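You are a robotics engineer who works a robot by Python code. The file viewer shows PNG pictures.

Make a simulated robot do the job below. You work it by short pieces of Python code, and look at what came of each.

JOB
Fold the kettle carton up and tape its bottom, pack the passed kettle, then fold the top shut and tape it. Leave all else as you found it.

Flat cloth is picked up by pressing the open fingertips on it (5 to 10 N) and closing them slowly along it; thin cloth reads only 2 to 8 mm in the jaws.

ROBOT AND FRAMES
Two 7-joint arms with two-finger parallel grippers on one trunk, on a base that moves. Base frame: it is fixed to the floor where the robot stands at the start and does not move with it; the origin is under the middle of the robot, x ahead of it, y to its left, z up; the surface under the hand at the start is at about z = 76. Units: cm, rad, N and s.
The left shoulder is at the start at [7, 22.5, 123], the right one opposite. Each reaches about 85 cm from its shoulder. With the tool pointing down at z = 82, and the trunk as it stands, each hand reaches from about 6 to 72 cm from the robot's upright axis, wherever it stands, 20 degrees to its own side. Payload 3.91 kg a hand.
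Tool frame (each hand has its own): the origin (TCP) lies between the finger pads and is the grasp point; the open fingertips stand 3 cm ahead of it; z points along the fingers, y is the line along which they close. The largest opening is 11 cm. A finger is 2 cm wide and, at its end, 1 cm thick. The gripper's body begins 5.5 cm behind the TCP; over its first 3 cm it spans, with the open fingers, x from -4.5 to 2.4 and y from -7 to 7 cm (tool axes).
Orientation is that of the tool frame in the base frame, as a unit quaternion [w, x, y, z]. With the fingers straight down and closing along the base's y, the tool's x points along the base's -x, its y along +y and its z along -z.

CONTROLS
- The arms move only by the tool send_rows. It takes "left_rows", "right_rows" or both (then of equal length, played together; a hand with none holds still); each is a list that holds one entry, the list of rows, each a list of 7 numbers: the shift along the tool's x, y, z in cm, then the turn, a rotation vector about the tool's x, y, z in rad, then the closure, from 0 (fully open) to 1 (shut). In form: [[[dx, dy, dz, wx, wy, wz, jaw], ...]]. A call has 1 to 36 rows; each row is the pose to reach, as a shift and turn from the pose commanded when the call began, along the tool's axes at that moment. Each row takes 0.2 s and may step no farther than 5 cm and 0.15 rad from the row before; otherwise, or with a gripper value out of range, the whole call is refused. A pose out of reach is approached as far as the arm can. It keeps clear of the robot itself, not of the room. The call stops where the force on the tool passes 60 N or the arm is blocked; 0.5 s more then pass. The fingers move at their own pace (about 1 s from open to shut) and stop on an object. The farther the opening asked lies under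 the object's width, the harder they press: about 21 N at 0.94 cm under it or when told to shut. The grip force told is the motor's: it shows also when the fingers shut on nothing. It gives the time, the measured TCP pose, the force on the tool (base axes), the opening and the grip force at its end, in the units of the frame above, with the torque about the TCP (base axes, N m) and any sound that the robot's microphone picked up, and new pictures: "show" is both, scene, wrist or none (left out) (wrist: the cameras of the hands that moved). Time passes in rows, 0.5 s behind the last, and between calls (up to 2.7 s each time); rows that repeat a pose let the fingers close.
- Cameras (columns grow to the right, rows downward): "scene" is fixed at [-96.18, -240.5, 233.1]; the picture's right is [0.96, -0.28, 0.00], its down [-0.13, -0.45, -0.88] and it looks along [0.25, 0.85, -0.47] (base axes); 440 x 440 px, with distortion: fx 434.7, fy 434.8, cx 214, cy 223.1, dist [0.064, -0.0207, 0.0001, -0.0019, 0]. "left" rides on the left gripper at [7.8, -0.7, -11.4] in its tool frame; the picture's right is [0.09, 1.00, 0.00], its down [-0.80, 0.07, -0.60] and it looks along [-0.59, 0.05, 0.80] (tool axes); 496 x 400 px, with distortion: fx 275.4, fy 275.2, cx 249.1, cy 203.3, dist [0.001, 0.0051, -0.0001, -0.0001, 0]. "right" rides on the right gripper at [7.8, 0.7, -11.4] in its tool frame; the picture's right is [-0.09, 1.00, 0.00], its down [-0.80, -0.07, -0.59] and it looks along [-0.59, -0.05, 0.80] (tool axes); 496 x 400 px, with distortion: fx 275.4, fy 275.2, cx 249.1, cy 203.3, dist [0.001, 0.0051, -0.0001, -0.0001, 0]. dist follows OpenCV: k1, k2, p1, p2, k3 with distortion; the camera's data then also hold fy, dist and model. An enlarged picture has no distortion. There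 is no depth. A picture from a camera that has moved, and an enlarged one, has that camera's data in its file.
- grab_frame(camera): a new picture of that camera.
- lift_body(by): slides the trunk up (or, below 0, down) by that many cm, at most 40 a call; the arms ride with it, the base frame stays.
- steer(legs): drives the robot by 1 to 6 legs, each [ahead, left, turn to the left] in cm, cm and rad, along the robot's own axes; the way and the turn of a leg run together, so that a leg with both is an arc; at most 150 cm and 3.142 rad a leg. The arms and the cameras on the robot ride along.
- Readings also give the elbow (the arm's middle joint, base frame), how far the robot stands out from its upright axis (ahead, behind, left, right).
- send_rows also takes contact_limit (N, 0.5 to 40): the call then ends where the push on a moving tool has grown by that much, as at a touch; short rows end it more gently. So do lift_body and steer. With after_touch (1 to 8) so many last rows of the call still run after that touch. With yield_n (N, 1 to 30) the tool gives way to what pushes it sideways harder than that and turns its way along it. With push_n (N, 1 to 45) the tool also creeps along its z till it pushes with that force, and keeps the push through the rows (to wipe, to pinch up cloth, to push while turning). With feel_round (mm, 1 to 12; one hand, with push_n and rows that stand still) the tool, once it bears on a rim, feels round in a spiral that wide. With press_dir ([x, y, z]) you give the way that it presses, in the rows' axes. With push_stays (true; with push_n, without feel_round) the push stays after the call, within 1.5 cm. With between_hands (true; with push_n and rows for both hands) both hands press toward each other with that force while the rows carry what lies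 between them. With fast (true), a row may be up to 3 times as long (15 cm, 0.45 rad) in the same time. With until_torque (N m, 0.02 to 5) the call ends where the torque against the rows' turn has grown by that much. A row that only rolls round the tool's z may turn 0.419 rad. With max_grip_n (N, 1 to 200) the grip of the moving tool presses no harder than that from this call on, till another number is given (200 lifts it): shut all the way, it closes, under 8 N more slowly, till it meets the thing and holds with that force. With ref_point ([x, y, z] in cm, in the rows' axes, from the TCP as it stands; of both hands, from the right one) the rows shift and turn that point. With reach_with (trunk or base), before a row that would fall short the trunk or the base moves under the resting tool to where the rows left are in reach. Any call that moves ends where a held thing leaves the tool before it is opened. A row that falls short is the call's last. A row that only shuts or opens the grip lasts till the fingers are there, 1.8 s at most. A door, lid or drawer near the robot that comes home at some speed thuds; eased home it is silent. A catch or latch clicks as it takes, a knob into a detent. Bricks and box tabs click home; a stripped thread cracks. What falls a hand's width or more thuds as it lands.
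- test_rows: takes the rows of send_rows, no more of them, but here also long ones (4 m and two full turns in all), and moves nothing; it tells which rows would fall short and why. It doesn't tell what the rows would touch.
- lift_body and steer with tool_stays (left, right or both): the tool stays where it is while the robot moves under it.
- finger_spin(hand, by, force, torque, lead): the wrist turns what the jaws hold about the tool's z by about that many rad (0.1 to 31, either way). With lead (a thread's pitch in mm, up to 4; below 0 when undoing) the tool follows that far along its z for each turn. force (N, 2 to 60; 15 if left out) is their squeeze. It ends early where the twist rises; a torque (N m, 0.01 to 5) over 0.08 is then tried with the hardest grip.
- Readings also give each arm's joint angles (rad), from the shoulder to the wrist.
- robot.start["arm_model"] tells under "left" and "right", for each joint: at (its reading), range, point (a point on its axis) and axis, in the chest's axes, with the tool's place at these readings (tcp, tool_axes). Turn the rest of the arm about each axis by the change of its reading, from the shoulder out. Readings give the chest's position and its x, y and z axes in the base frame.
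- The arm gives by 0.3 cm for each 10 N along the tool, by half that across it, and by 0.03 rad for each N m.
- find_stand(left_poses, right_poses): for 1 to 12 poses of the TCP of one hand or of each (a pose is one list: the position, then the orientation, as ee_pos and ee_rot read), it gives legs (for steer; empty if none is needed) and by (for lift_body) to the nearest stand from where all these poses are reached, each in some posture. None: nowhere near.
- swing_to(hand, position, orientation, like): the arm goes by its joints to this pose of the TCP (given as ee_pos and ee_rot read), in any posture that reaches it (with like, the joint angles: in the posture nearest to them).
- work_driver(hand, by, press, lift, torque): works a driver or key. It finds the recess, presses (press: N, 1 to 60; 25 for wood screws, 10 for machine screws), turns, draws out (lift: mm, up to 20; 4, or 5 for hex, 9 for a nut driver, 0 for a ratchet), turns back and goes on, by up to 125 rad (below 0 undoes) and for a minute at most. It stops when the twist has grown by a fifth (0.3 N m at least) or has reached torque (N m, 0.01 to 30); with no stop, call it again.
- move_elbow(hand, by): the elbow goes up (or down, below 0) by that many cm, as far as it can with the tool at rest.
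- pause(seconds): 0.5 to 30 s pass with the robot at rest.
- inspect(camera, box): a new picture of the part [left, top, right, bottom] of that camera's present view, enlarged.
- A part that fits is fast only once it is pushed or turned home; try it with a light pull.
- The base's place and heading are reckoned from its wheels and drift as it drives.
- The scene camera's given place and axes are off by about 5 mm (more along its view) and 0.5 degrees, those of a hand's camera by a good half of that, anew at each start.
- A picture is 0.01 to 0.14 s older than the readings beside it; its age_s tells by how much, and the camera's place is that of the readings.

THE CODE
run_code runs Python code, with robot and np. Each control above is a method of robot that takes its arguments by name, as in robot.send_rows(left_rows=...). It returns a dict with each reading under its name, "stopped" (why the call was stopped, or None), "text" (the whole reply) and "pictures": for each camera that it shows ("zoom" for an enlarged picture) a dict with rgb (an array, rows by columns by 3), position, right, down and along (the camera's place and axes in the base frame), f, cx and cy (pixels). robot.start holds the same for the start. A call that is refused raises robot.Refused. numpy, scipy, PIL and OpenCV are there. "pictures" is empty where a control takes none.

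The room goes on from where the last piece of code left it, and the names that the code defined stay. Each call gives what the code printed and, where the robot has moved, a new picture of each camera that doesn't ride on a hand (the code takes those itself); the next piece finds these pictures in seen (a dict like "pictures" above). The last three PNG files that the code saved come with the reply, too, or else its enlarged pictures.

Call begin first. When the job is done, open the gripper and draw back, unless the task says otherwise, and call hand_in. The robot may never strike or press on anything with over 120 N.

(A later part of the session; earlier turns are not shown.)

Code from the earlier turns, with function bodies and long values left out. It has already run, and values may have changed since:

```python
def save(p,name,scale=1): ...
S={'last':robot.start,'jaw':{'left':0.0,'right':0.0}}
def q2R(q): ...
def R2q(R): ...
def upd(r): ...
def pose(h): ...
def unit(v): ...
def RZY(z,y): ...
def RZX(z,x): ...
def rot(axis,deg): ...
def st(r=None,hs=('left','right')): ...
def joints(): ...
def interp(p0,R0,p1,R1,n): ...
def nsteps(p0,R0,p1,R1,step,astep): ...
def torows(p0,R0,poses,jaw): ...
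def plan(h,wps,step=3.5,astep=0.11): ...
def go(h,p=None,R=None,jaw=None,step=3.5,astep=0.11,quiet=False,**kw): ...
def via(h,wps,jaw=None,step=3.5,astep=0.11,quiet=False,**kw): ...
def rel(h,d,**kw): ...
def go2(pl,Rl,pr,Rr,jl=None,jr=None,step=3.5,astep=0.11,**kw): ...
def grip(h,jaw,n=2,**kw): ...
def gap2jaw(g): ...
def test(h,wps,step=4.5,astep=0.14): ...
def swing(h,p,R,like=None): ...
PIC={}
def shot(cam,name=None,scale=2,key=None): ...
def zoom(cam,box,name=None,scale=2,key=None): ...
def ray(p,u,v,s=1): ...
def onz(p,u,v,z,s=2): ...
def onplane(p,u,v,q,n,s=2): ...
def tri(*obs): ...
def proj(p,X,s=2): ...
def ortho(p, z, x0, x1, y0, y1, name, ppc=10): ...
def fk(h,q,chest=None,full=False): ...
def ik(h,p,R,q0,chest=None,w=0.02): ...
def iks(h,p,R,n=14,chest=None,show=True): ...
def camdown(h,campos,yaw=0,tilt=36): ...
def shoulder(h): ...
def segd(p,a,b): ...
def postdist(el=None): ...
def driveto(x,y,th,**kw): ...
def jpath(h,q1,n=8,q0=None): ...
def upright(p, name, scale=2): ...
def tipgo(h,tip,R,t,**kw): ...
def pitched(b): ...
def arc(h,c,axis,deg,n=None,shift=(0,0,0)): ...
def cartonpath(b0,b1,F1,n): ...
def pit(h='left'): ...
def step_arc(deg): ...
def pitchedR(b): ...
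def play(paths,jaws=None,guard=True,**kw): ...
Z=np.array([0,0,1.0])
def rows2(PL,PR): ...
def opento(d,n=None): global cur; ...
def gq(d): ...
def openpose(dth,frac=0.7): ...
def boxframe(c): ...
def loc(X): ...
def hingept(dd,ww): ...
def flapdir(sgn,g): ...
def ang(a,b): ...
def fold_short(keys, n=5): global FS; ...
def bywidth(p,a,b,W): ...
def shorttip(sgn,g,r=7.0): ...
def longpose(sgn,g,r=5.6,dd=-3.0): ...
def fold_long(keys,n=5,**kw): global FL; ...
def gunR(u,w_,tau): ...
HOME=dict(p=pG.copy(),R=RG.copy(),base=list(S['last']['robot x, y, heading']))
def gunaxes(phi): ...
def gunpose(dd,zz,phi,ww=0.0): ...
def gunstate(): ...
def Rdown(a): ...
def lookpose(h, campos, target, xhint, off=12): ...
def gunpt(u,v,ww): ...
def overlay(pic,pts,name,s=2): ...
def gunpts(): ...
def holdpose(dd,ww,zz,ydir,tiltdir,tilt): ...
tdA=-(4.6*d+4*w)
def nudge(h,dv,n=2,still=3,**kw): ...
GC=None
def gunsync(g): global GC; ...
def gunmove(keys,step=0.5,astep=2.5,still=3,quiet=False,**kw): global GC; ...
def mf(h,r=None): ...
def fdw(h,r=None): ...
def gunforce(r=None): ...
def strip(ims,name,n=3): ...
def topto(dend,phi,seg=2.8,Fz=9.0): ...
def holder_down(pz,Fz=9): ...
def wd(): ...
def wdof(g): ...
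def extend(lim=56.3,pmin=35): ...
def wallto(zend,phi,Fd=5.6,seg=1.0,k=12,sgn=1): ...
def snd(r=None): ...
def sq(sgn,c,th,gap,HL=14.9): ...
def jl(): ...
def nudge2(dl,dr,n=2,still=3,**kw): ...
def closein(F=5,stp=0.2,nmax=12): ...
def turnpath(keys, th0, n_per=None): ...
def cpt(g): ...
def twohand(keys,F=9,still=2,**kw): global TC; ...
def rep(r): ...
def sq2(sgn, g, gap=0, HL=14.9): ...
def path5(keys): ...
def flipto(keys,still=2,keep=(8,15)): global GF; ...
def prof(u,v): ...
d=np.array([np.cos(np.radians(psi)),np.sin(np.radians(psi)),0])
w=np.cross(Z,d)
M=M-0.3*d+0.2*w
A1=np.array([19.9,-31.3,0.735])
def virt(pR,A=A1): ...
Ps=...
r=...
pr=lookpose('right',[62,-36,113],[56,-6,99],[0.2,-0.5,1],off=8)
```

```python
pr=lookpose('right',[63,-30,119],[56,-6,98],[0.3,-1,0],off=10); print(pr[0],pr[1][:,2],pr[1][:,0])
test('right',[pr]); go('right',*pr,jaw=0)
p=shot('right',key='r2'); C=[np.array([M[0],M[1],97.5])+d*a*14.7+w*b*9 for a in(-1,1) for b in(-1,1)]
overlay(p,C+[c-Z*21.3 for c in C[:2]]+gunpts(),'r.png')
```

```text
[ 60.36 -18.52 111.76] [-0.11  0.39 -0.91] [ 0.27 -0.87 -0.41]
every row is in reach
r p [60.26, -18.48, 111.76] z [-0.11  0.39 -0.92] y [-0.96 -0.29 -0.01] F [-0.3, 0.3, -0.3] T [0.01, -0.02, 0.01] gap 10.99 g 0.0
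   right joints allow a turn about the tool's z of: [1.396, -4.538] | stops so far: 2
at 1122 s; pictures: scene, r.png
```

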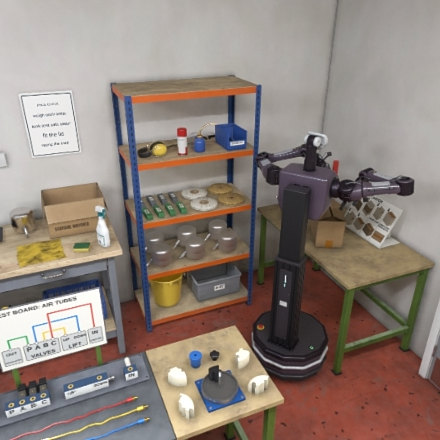

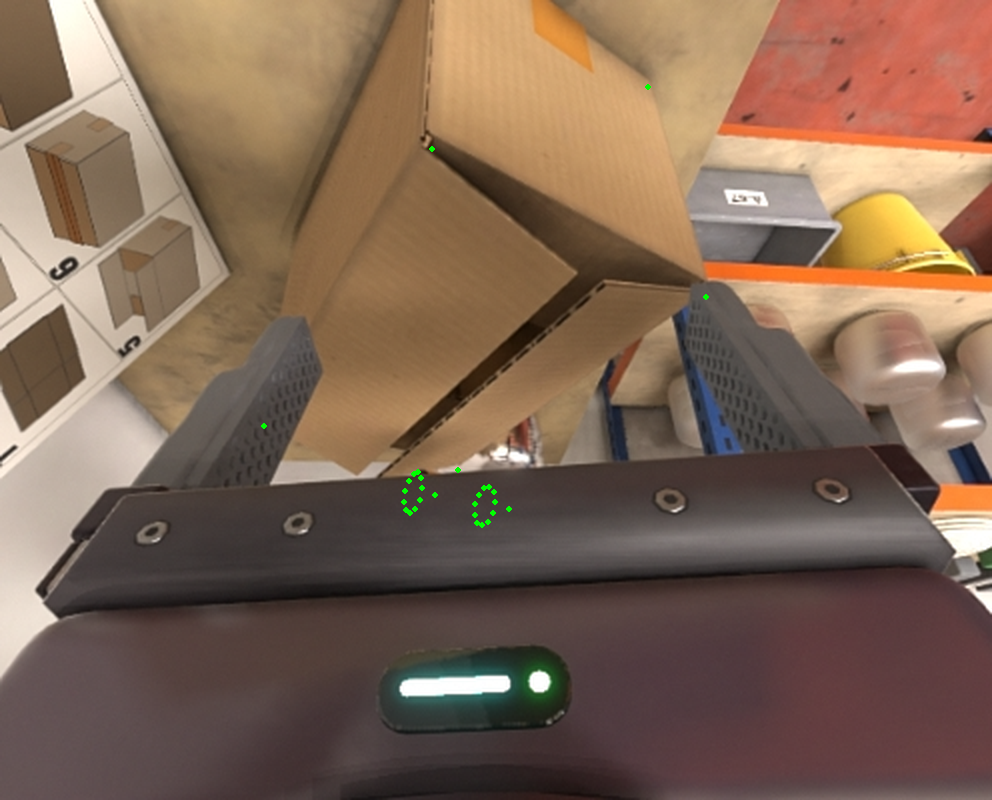

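```python
p=PIC['r2']
for uv,z in [((425,137),97.25),((708,280),97.25),((648,83),76.3),((577,272),100.4),((606,281),100.4),((358,474),100.4),((535,33),82.0),((592,71),82.0)]: print(uv,loc(onz(p,*uv,z)))
pr=lookpose('right',[70,-34,108],[52,-14,96],[0.6,-0.8,0],off=12); print(pr[0],pr[1][:,2],pr[1][:,0])
test('right',[pr]); go('right',[68,-27,111],None,quiet=True); go('right',*pr)
```

```text
(425, 137) [-14.88  -9.41  97.25]
(708, 280) [-15.55   8.18  97.25]
(648, 83) [-14.94   8.73  76.3 ]
(577, 272) [-14.47  -1.06 100.4 ]
(606, 281) [-14.74   0.55 100.4 ]
(358, 474) [ 13.74  -1.14 100.4 ]
(535, 33) [-15.14  -2.7   82.  ]
(592, 71) [-15.32   1.82  82.  ]
[ 61.98 -23.27 104.55] [-0.51  0.44 -0.73] [ 0.35 -0.68 -0.65]
every row is in reach
r p [62.07, -23.22, 104.46] z [-0.51  0.45 -0.73] y [-0.79 -0.59  0.19] F [-0.2, 0.0, 0.3] T [0.0, -0.03, 0.01] gap 10.99 g 0.0
   right joints allow a turn about the tool's z of: [2.094, -3.84] | stops so far: 2
at 1125 s; pictures: scene
```

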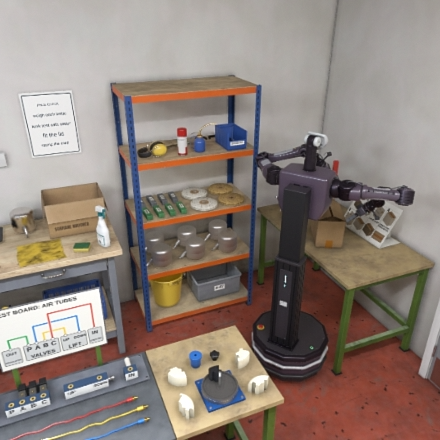

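```python
M=M-0.35*d-0.35*w; ZT=97.4
pr=lookpose('right',[75,-35,108],[52,-14,96],[0.7,-0.7,0],off=12); go('right',*pr)
Ws=[gunpose(-10,107,96),gunpose(-18.5,105,100),gunpose(-18.5,92.5,107)]
r=test('left',Ws)
if 'every row' in r['text']:
    via('left',Ws,step=2.0); jl()
p=shot('right',key='r2'); C=[np.array([M[0],M[1],97.25])+d*a*14.8+w*b*9 for a in(-1,1) for b in(-1,1)]
overlay(p,C+[c-Z*21 for c in C[:2]]+gunpts(),'r.png')
s=zoom('scene',[310,200,355,250],key='z1'); overlay(s,C+gunpts(),'z.png')
```

```text
r p [65.72, -25.06, 105.46] z [-0.56  0.44 -0.7 ] y [-0.7  -0.7   0.12] F [-0.5, 0.0, 0.5] T [0.01, 0.01, -0.02] gap 10.99 g 0.0
   right joints allow a turn about the tool's z of: [2.443, -3.491] | stops so far: 2
left hand would fall short: row 2, 3 (row 2: the arm would meet the robot's body; short by 1.1 cm and 0.0 rad; the last pose is in reach with the trunk moved by 10.0 cm; with reach_with the robot looks for a place from which the rows are in reach)
at 1125 s; pictures: scene, r.png, z.png
```

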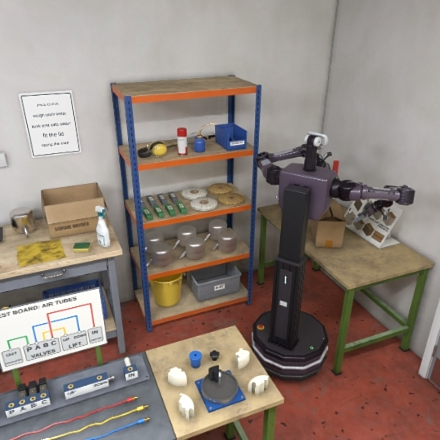

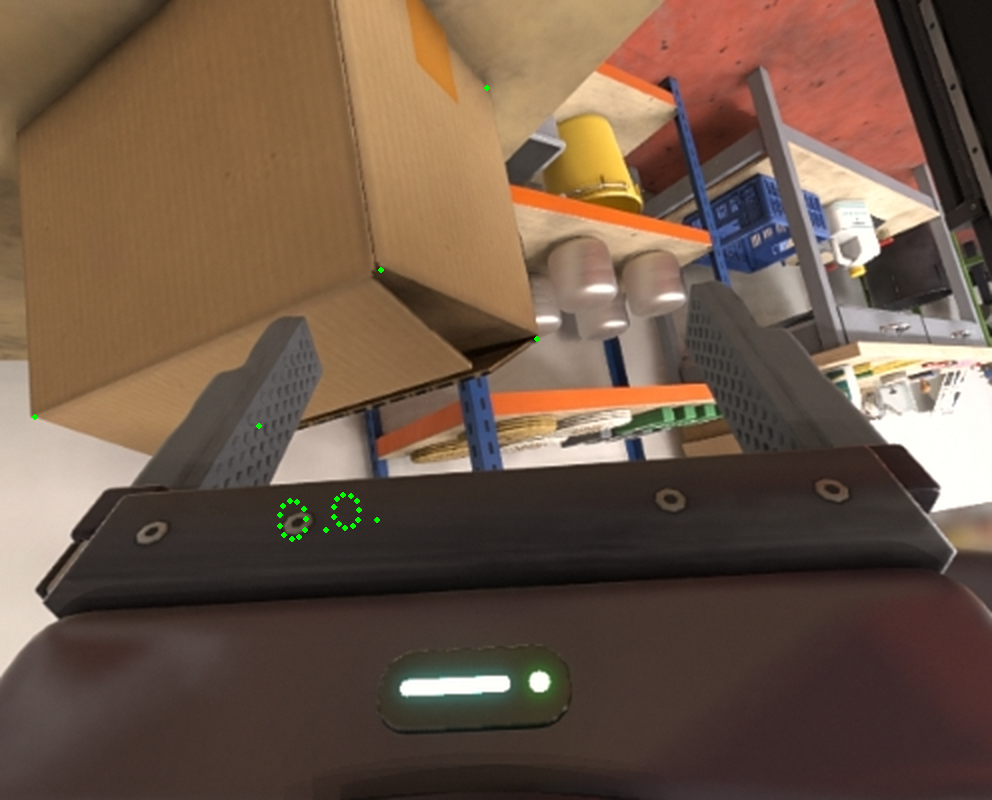

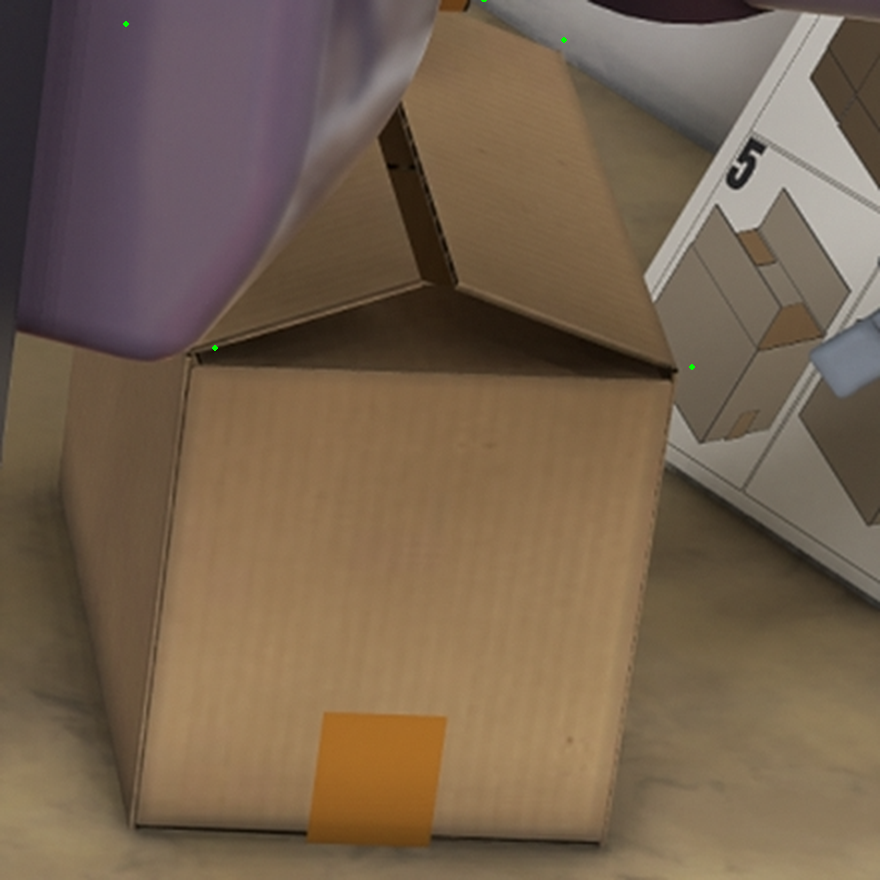

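```python
r=upd(robot.lift_body(by=5,tool_stays='right')); print(r['chest position'],gunstate())
Ws=[gunpose(-10,105,94),gunpose(-17.6,102.5,98),gunpose(-17.3,92.2,107),gunpose(-15.5,97,107)]
r=test('left',Ws)
for dd in (9,6.5): test('right',[holdpose(dd,0,ZT+8,None,tdA,25),holdpose(dd,0,ZT,None,tdA,25)])
```

```text
[20.33, -31.12, 138.87] [ -0.16   0.28 111.96  92.31]
left hand would fall short: row 3 (row 3: the arm would meet the robot's body; short by 2.6 cm and 0.035 rad; another posture of the arm reaches the last pose; with reach_with the robot looks for a place from which the rows are in reach)
every row is in reach
every row is in reach
at 1127 s; pictures: scene
```

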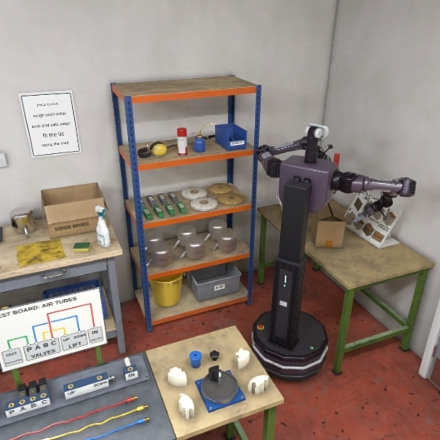

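```python
for ph in (104,101,98):
    Ws=[gunpose(-10,105,94),gunpose(-17.4,102.5,96),gunpose(-17.2,92.2,ph),gunpose(-15.3,92.2,ph),gunpose(-15.3,97,ph)]
    print(ph,end=' '); r=test('left',Ws)
    if 'every row' in r['text']: break
iks('left',*gunpose(-16,92.2,104));
```

```text
104 every row is in reach
left [-0.41  0.1  -0.98  2.28  0.36 -0.98  2.32] margin 0.23 elbow [  0.93 -16.41 110.94]
left [ 1.18  0.42 -1.91  2.29 -0.13 -1.08 -1.97] margin 0.23 elbow [ 21.99  15.16 127.52]
at 1127 s; pictures: scene
```

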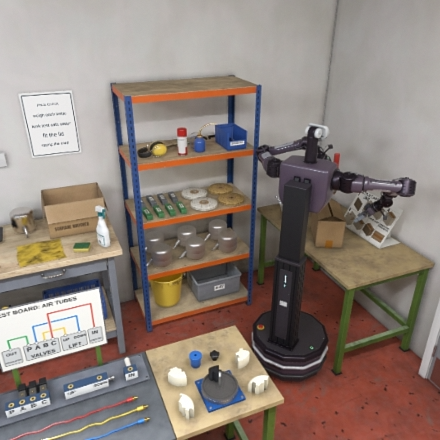

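```python
via('left',[gunpose(-10,105,94),gunpose(-17.4,103,96),gunpose(-17.2,92.2,104)],step=2.0); jl()
gunsync((-17.2,92.2,104,0.0)); print(gunstate())
p=shot('right',key='r2'); overlay(p,C+[c-Z*21 for c in C[:2]]+gunpts(),'r.png')
z=zoom('right',[200,70,340,200],key='z2'); overlay(z,gunpts(),'r2.png')
s=zoom('scene',[310,200,355,250],'z.png',key='z1')
```

```text
l p [49.49, -21.83, 110.14] z [ 0.79 -0.15 -0.6 ] y [-0.36 -0.9  -0.24] F [0.2, -0.2, -3.7] T [0.01, 0.0, 0.0] gap 2.18 g 20.6
   left joints allow a turn about the tool's z of: [1.745, -1.745] | stops so far: 2
[ 1.44  0.25 -2.08  2.29 -0.2  -1.1  -1.6 ] [27.44, 13.66, 134.78] post 24 []
[-17.26   0.01  92.11 104.26]
at 1133 s; pictures: scene, r.png, r2.png, z.png
```

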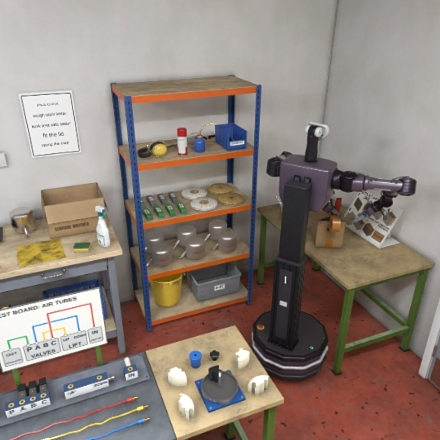

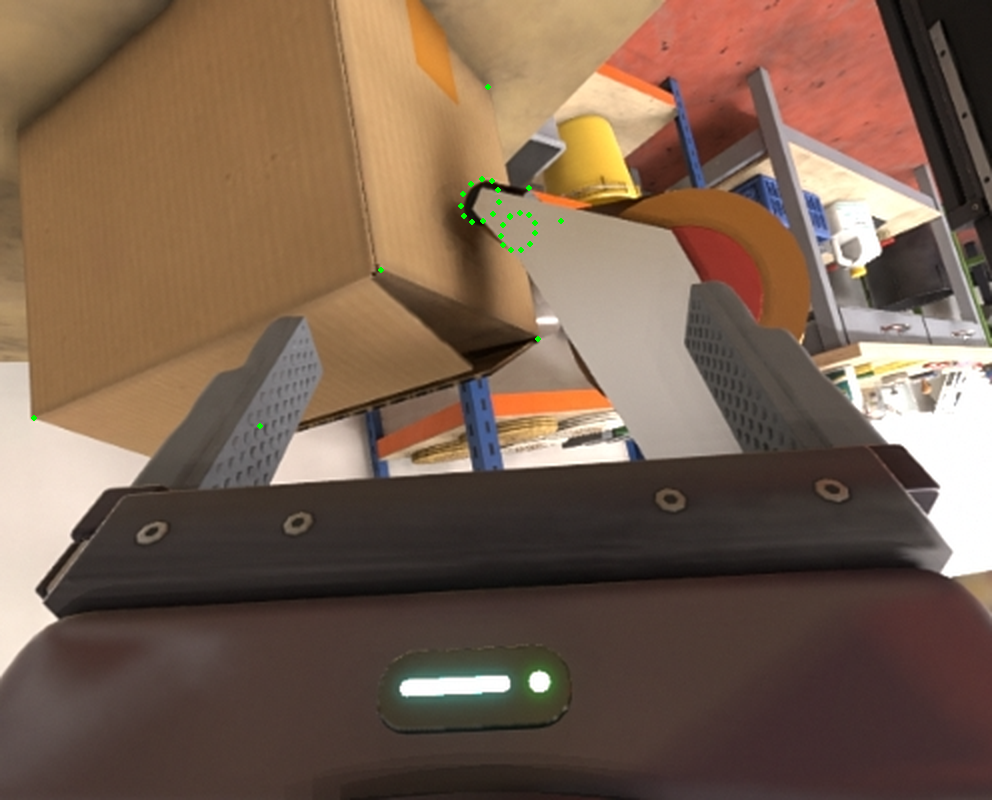

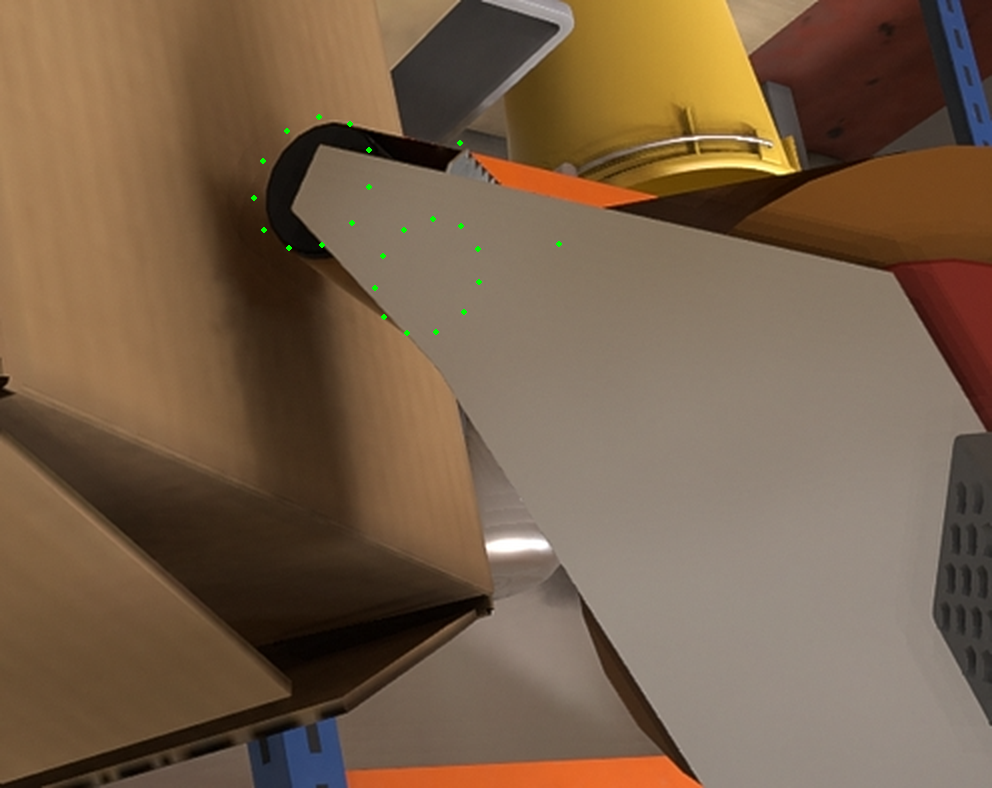

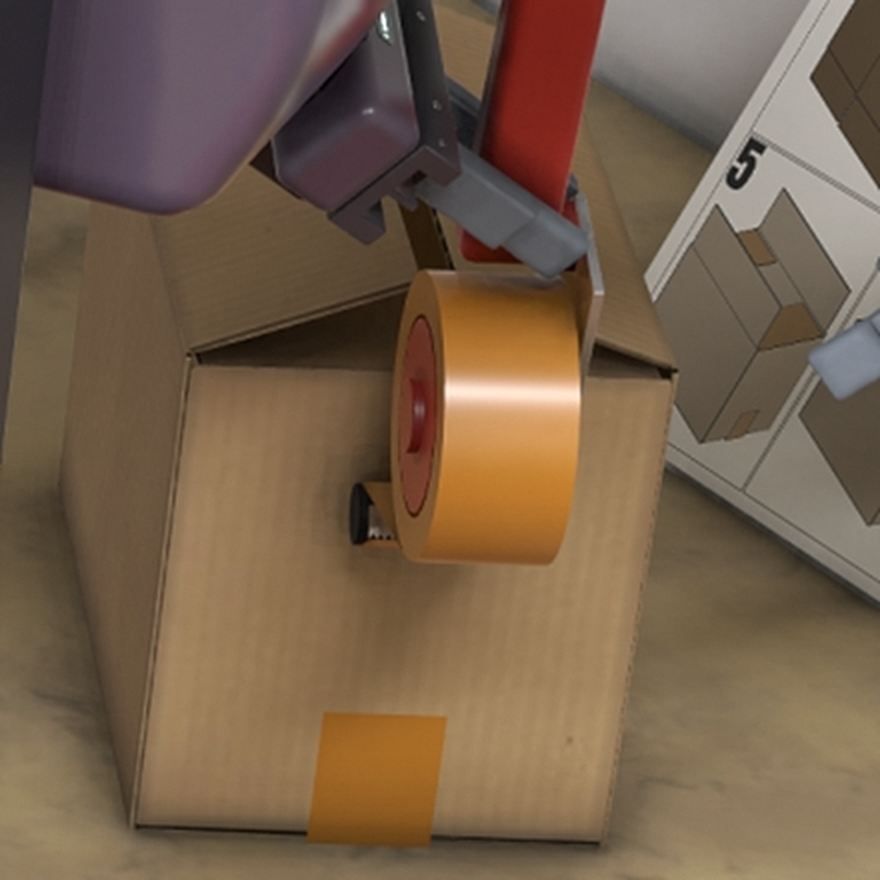

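```python
RB=holdpose(9,0,ZT,None,tdA,25)
via('right',[([72,-22,112],RB[1]),(RB[0]+[6,-6,9],RB[1]),(RB[0]+Z*4.5,RB[1])],jaw=gap2jaw(5.1))
go('right',RB[0]+Z*1.5,RB[1],step=0.6); 
for k in range(16):
    nudge('right',[0,0,-0.2],n=1,still=2); f=fdw('right'); print(round(pose('right')[0][2]-RB[0][2],2),f)
    if f[2]>13: break
shot('right','r.png'); zoom('scene',[310,190,355,240],'z.png')
```

```text
r p [63.05, 9.04, 104.84] z [-0.15  0.39 -0.91] y [-0.94 -0.35  0.  ] F [-0.2, 0.4, 0.3] T [0.02, 0.02, 0.0] gap 5.1 g 0.0
   right joints allow a turn about the tool's z of: [2.618, -4.887] | stops so far: 2
r p [63.02, 8.89, 102.13] z [-0.15  0.39 -0.91] y [-0.94 -0.35 -0.  ] F [0.2, 0.1, 4.2] T [0.0, 0.03, 0.0] gap 5.07 g 0.1
   right joints allow a turn about the tool's z of: [2.618, -4.887] | stops so far: 2
1.44 [0.6  0.11 4.47]
1.33 [-0.69  0.41  4.6 ]
1.14 [-0.35  0.26  4.95]
0.9 [-0.41 -0.54  5.03]
0.81 [-0.45  0.15  5.52]
0.5 [-0.16 -0.89  5.78]
0.55 [-0.96 -0.82  6.02]
0.3 [-0.07 -0.19  6.33]
0.08 [-0.57  0.5   6.35]
-0.02 [-0.17 -0.1   9.2 ]
-0.03 [-0.7  -0.11 13.87]
at 1146 s; pictures: scene, r.png, z.png
```

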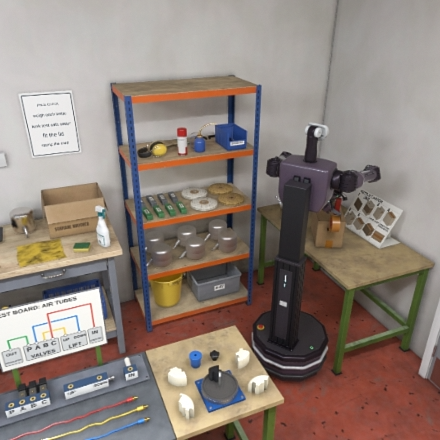

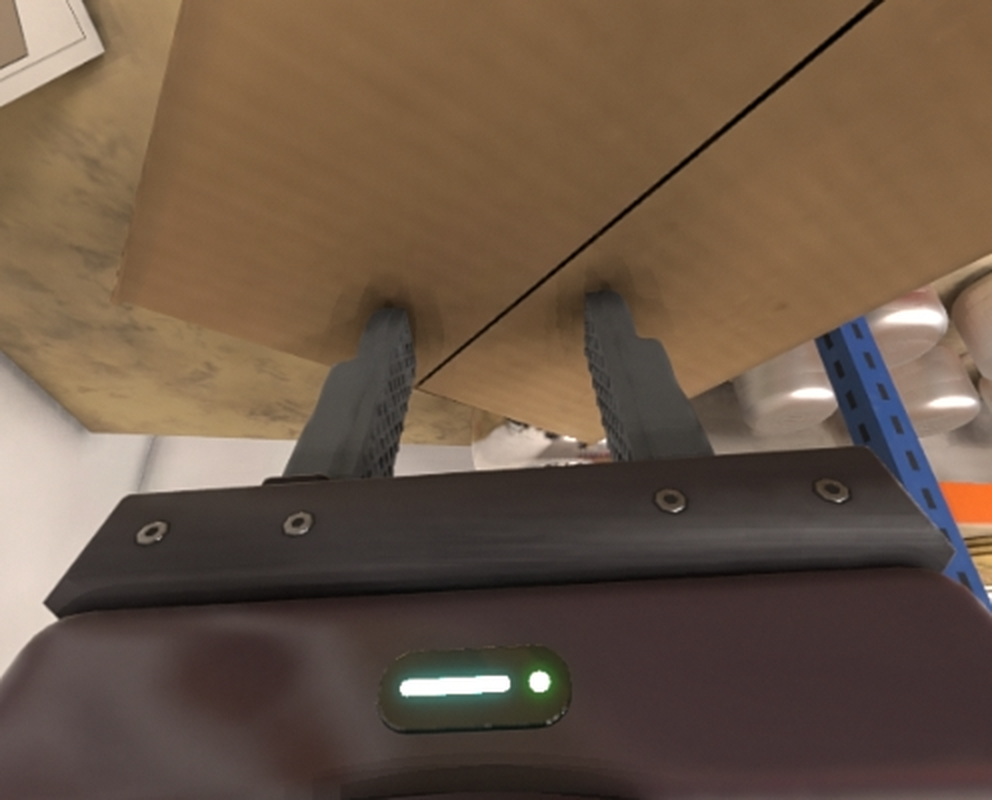

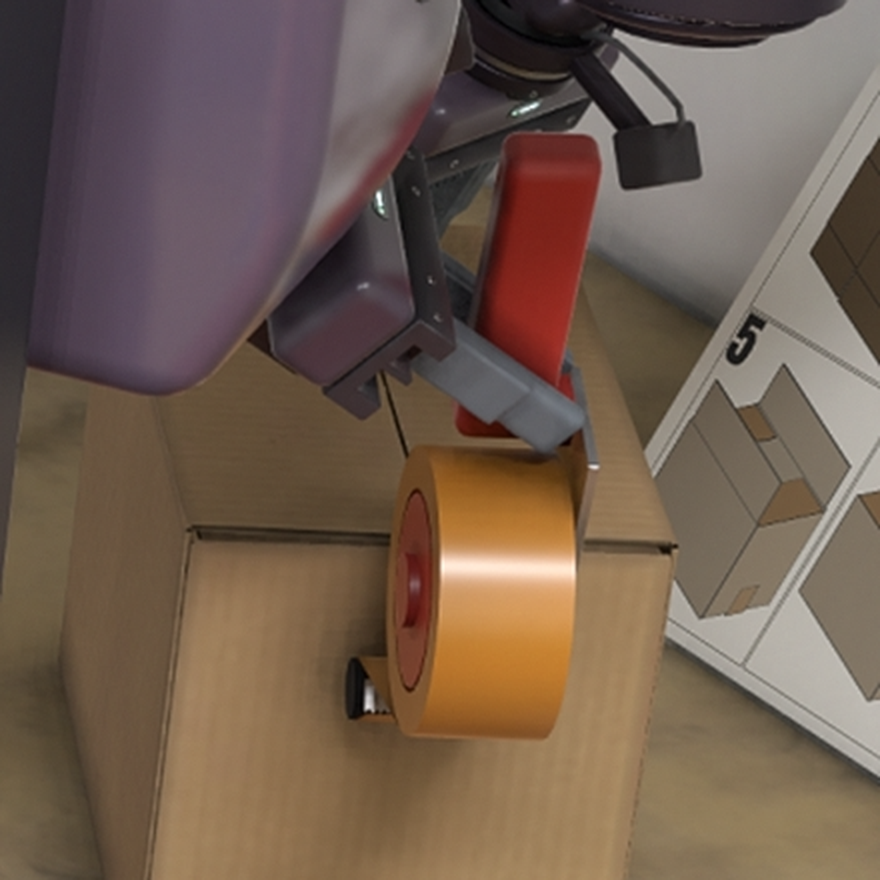

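```python
gunmove([(-16.4,92.2,104,-0.15)])
for k in range(16):
    F,T=gunmove([(GC[0]+0.15,92.2,104)])
    if -F[0]>4.9 or S['last']['left_finger_gap']>2.42: break
zoom('scene',[318,212,342,236],'z.png')
```

```text
cmd [-16.4   92.2  104.    -0.15] | meas d -16.23 z 92.17 phi 104.3 w -0.24 | F [ 0.02 -0.05 -0.11] T [ 0.04 -0.04  0.  ] gap 2.18 | R [-1.45 -0.32 14.17] post 24
cmd [-16.25  92.2  104.    -0.15] | meas d -16.25 z 92.24 phi 104.3 w -0.07 | F [-0.11  0.25 -0.41] T [-0.   -0.03 -0.02] gap 2.18 | R [-1.49 -0.47 13.62] post 24
cmd [-16.1   92.2  104.    -0.15] | meas d -16.02 z 92.22 phi 104.3 w -0.18 | F [-0.06  0.24 -0.31] T [ 0.01 -0.03 -0.04] gap 2.18 | R [-1.69 -0.43 13.89] post 24
cmd [-15.95  92.2  104.    -0.15] | meas d -15.94 z 92.33 phi 104.2 w -0.04 | F [-0.11 -0.1  -0.52] T [-0.02  0.01 -0.02] gap 2.18 | R [-1.46 -0.37 13.56] post 24
cmd [-15.8   92.2  104.    -0.15] | meas d -15.90 z 92.16 phi 103.9 w -0.17 | F [-1.48 -0.42 -0.06] T [-0.01  0.28  0.  ] gap 2.18 | R [-1.01 -0.26 13.64] post 24
cmd [-15.65  92.2  104.    -0.15] | meas d -15.89 z 92.00 phi 103.4 w -0.04 | F [-2.53 -0.32 -0.13] T [-0.02  0.38  0.03] gap 2.18 | R [-0.6  -0.32 13.3 ] post 24
cmd [-15.5   92.2  104.    -0.15] | meas d -15.75 z 92.08 phi 103.1 w -0.19 | F [-3.25  0.05 -0.22] T [-0.03  0.59 -0.02] gap 2.17 | R [-0.67 -0.32 13.26] post 23
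cmd [-15.35  92.2  104.    -0.15] | meas d -15.75 z 92.07 phi 103.0 w -0.13 | F [-3.91  0.06 -0.11] T [-0.09  0.67  0.01] gap 2.17 | R [-0.6  -0.14 12.92] post 23
cmd [-15.2   92.2  104.    -0.15] | meas d -15.74 z 92.07 phi 103.0 w -0.07 | F [-4.34 -0.43 -0.07] T [-0.04  0.72  0.03] gap 2.17 | R [-0.68 -0.3  13.03] post 23
cmd [-15.05  92.2  104.    -0.15] | meas d -15.50 z 92.13 phi 103.0 w -0.15 | F [-4.23  0.01  0.1 ] T [-0.04  0.71  0.03] gap 2.2 | R [-0.28 -0.02 13.35] post 23
cmd [-14.9   92.2  104.    -0.15] | meas d -15.57 z 92.08 phi 102.7 w -0.16 | F [-4.48 -0.44 -0.17] T [-0.06  0.7  -0.05] gap 2.21 | R [-0.38 -0.38 13.22] post 23
cmd [-14.75  92.2  104.    -0.15] | meas d -15.46 z 92.14 phi 102.7 w -0.26 | F [-4.71 -0.02 -0.06] T [-0.06  0.79 -0.1 ] gap 2.26 | R [-0.25 -0.48 13.26] post 23
cmd [-14.6   92.2  104.    -0.15] | meas d -15.18 z 92.23 phi 102.6 w -0.24 | F [-5.04 -0.23 -0.43] T [-0.09  0.86 -0.12] gap 2.25 | R [-0.4  -0.21 13.09] post 23
at 1159 s; pictures: scene, z.png
```

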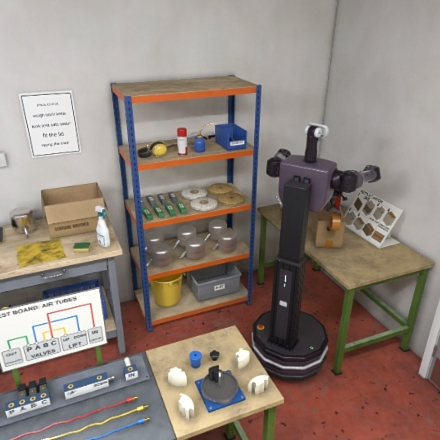

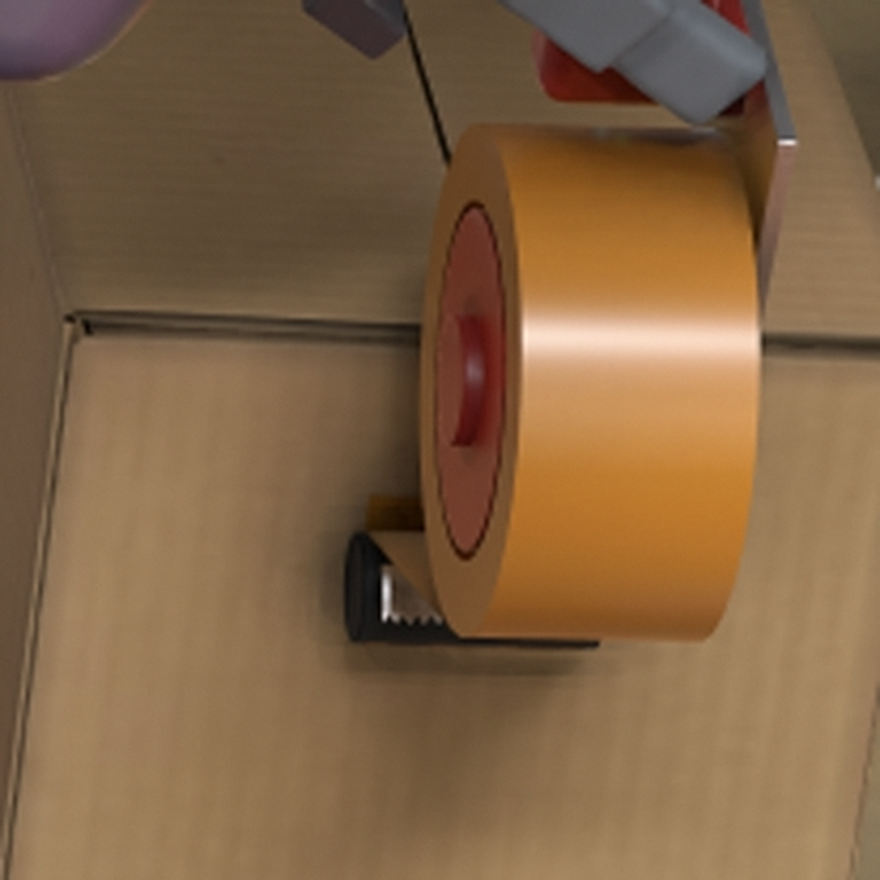

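```python
for z in (93.2,94.2,95.2,96.0,96.5):
    F,_=gunforce(); dd=GC[0]+(0.1 if -F[0]<4.7 else 0)
    F,T=gunmove([(dd,z,104)],step=0.25)
    if S['last']['stopped'] or abs(F[2])>4: break
zoom('scene',[318,212,342,236],'z.png')
```

```text
cmd [-14.6   93.2  104.    -0.15] | meas d -15.07 z 93.09 phi 103.0 w -0.08 | F [-3.73 -0.43 -0.45] T [-0.    0.73 -0.04] gap 2.28 | R [-0.36 -0.26 12.88] post 22
cmd [-14.5   94.2  104.    -0.15] | meas d -15.07 z 94.04 phi 102.8 w -0.11 | F [-4.53  0.01 -0.29] T [ 0.02  0.75 -0.06] gap 2.3 | R [-0.34 -0.76 13.19] post 22
cmd [-14.4   95.2  104.    -0.15] | meas d -14.88 z 94.94 phi 102.9 w -0.13 | F [-3.88 -0.28 -0.97] T [-0.01  0.74 -0.05] gap 2.31 | R [-0.66 -0.23 12.97] post 21
cmd [-14.3   96.   104.    -0.15] | meas d -14.72 z 95.68 phi 102.9 w -0.17 | F [-4.45  0.29 -0.41] T [-0.01  0.77 -0.08] gap 2.33 | R [-0.15 -0.61 13.33] post 22
cmd [-14.2   96.5  104.    -0.15] | meas d -14.66 z 96.29 phi 102.9 w -0.11 | F [-3.63  0.14 -0.9 ] T [-0.03  0.72 -0.07] gap 2.33 | R [-0.64 -0.21 13.71] post 21
at 1167 s; pictures: scene, z.png
```

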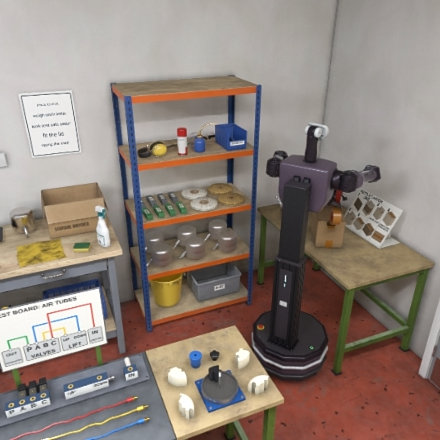

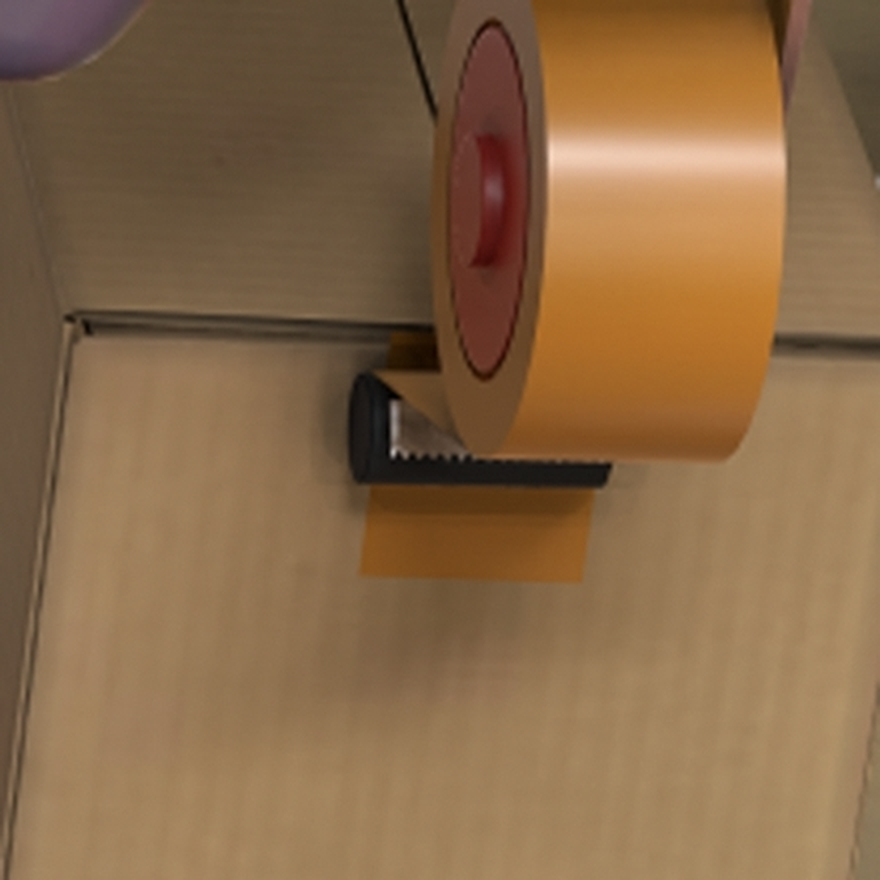

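```python
gunmove([(-15.9,96.5,104)]); gunmove([(-16.2,99.2,100)]); gunmove([(-13.9,99.3,94)])
zoom('scene',[318,212,342,236],'z.png'); shot('left','l.png')
```

```text
cmd [-15.9   96.5  104.    -0.15] | meas d -15.81 z 96.55 phi 104.0 w -0.13 | F [-1.35 -0.01 -0.48] T [-0.04  0.18  0.  ] gap 2.2 | R [-1.22 -0.55 13.53] post 23
cmd [-16.2   99.2  100.    -0.15] | meas d -16.02 z 99.09 phi 100.4 w 0.10 | F [ 0.14  0.62 -0.38] T [-0.01 -0.02 -0.03] gap 2.18 | R [-0.93 -0.18 13.76] post 22
cmd [-13.9   99.3   94.    -0.15] | meas d -13.75 z 99.38 phi 94.4 w -0.19 | F [-0.1  -0.22 -0.5 ] T [-0.01  0.03  0.01] gap 2.18 | R [-1.42 -0.97 13.96] post 17
at 1172 s; pictures: scene, z.png, l.png
```

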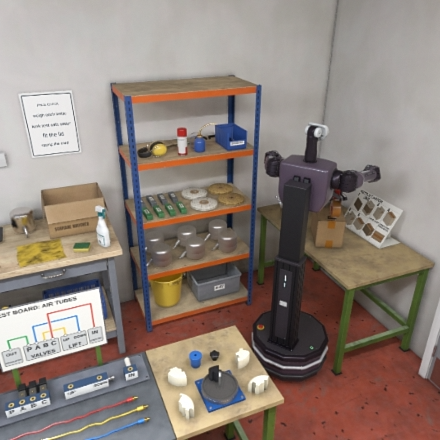

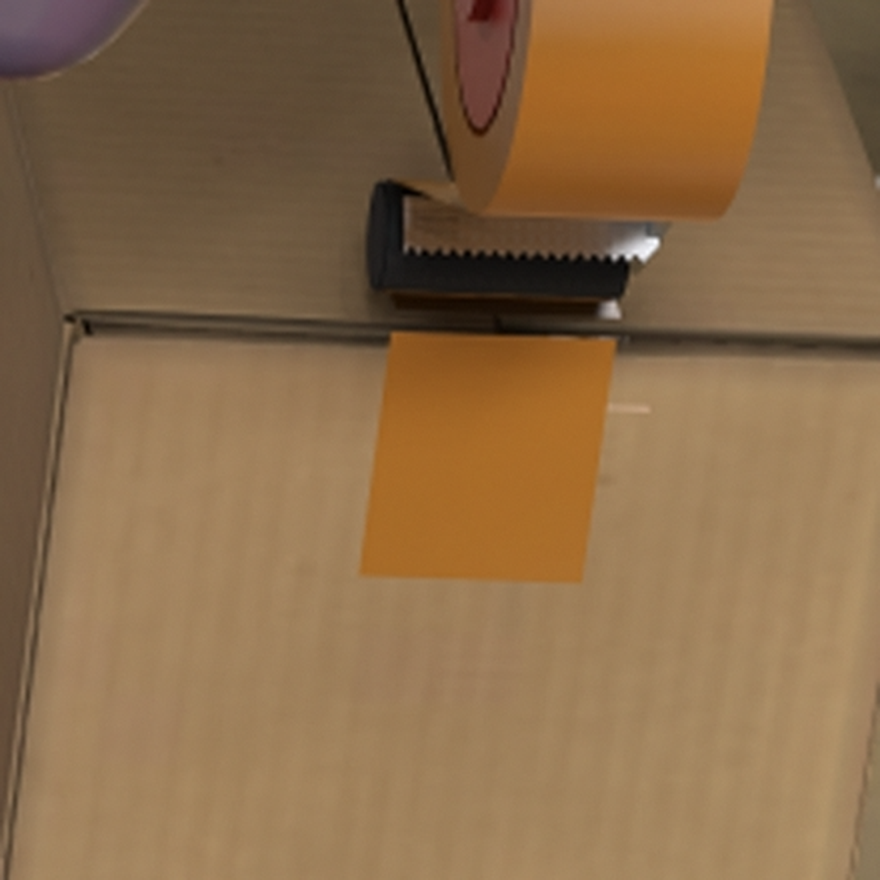

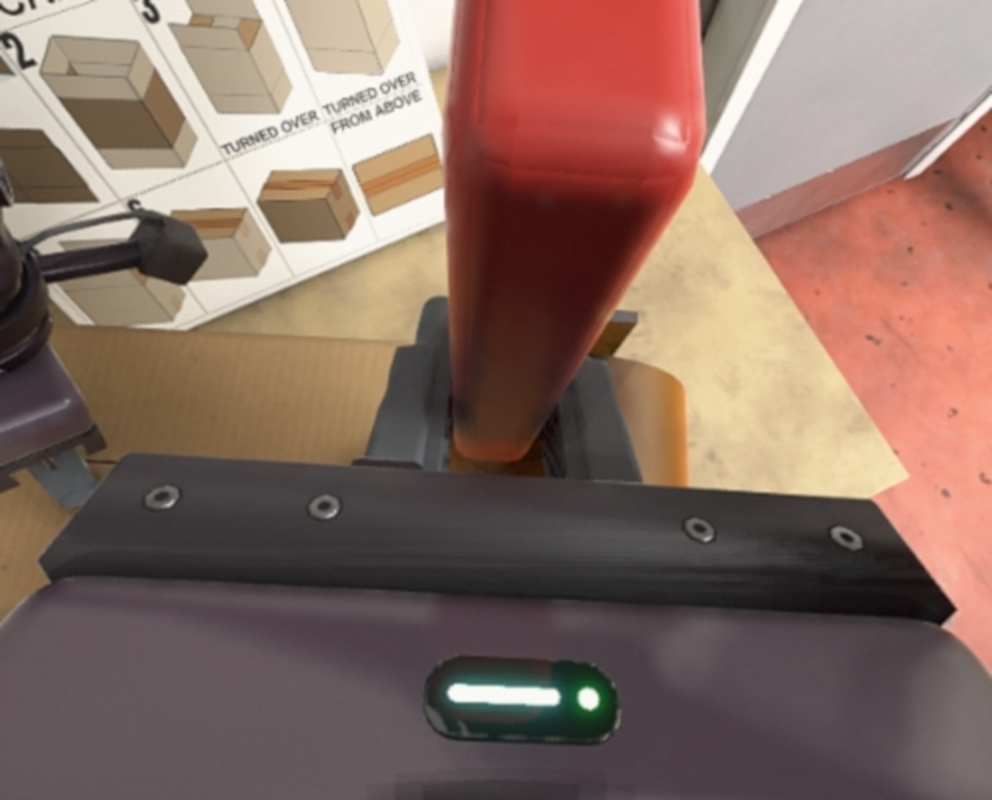

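```python
gunmove([(-13.9,98.9,94)])
for k in range(10):
    F,T=gunmove([(-13.9,GC[1]-0.12,94)])
    if F[2]>8: break
if F[2]>7: topto(-4.0,90,seg=2.5)
shot('left','l.png'); shot('right','r.png'); zoom('scene',[314,198,350,234],'z.png')
```

```text
cmd [-13.9   98.9   94.    -0.15] | meas d -13.66 z 98.99 phi 94.4 w -0.07 | F [-0.16  0.17 -0.44] T [-0.01 -0.03  0.01] gap 2.18 | R [-1.58 -0.79 13.47] post 17
cmd [-13.9   98.78  94.    -0.15] | meas d -13.63 z 98.81 phi 94.5 w -0.12 | F [-0.08  0.06 -0.6 ] T [-0.02 -0.02  0.  ] gap 2.18 | R [-1.32 -0.81 13.68] post 17
cmd [-13.9   98.66  94.    -0.15] | meas d -13.76 z 98.73 phi 94.5 w 0.01 | F [-0.28 -0.21 -0.57] T [-0.03 -0.02 -0.01] gap 2.18 | R [-1.47 -0.84 13.63] post 17
cmd [-13.9   98.54  94.    -0.15] | meas d -13.65 z 98.68 phi 94.6 w -0.15 | F [-0.37  0.19  2.46] T [-0.04 -0.13 -0.01] gap 2.18 | R [-0.91 -1.2  14.05] post 17
cmd [-13.9   98.42  94.    -0.15] | meas d -13.59 z 98.66 phi 94.8 w -0.09 | F [-1.08 -0.25  6.5 ] T [-0.   -0.22 -0.05] gap 2.18 | R [-0.96 -1.12 13.29] post 17
cmd [-13.9   98.3   94.    -0.15] | meas d -13.66 z 98.81 phi 95.1 w -0.15 | F [-0.51 -0.22  8.96] T [-0.02 -0.3  -0.04] gap 2.18 | R [-0.65 -0.98 13.56] post 17
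cmd [-11.4   98.3   92.99  -0.15] | meas d -11.12 z 98.68 phi 93.8 w -0.11 | F [-0.8  -0.24  8.6 ] T [ 0.02 -0.2  -0.01] gap 2.18 | R [-0.56 -1.49 13.31] post 17
cmd [-8.9  98.29 91.98 -0.15] | meas d -8.73 z 98.64 phi 92.6 w -0.20 | F [-0.66 -0.    8.42] T [ 0.09 -0.21  0.  ] gap 2.18 | R [-0.73 -1.43 12.83] post 16
cmd [-6.4  98.27 90.97 -0.15] | meas d -6.08 z 98.63 phi 91.7 w -0.10 | F [-0.89 -0.54  8.03] T [-0.01 -0.17  0.02] gap 2.18 | R [-0.63 -1.07 13.36] post 15
cmd [-4.   98.23 90.   -0.15] | meas d -3.71 z 98.66 phi 90.6 w -0.21 | F [-1.19 -0.27  7.79] T [-0.03 -0.12 -0.01] gap 2.18 | R [-1.3  -1.41 13.01] post 15
at 1186 s; pictures: scene, l.png, r.png, z.png
```

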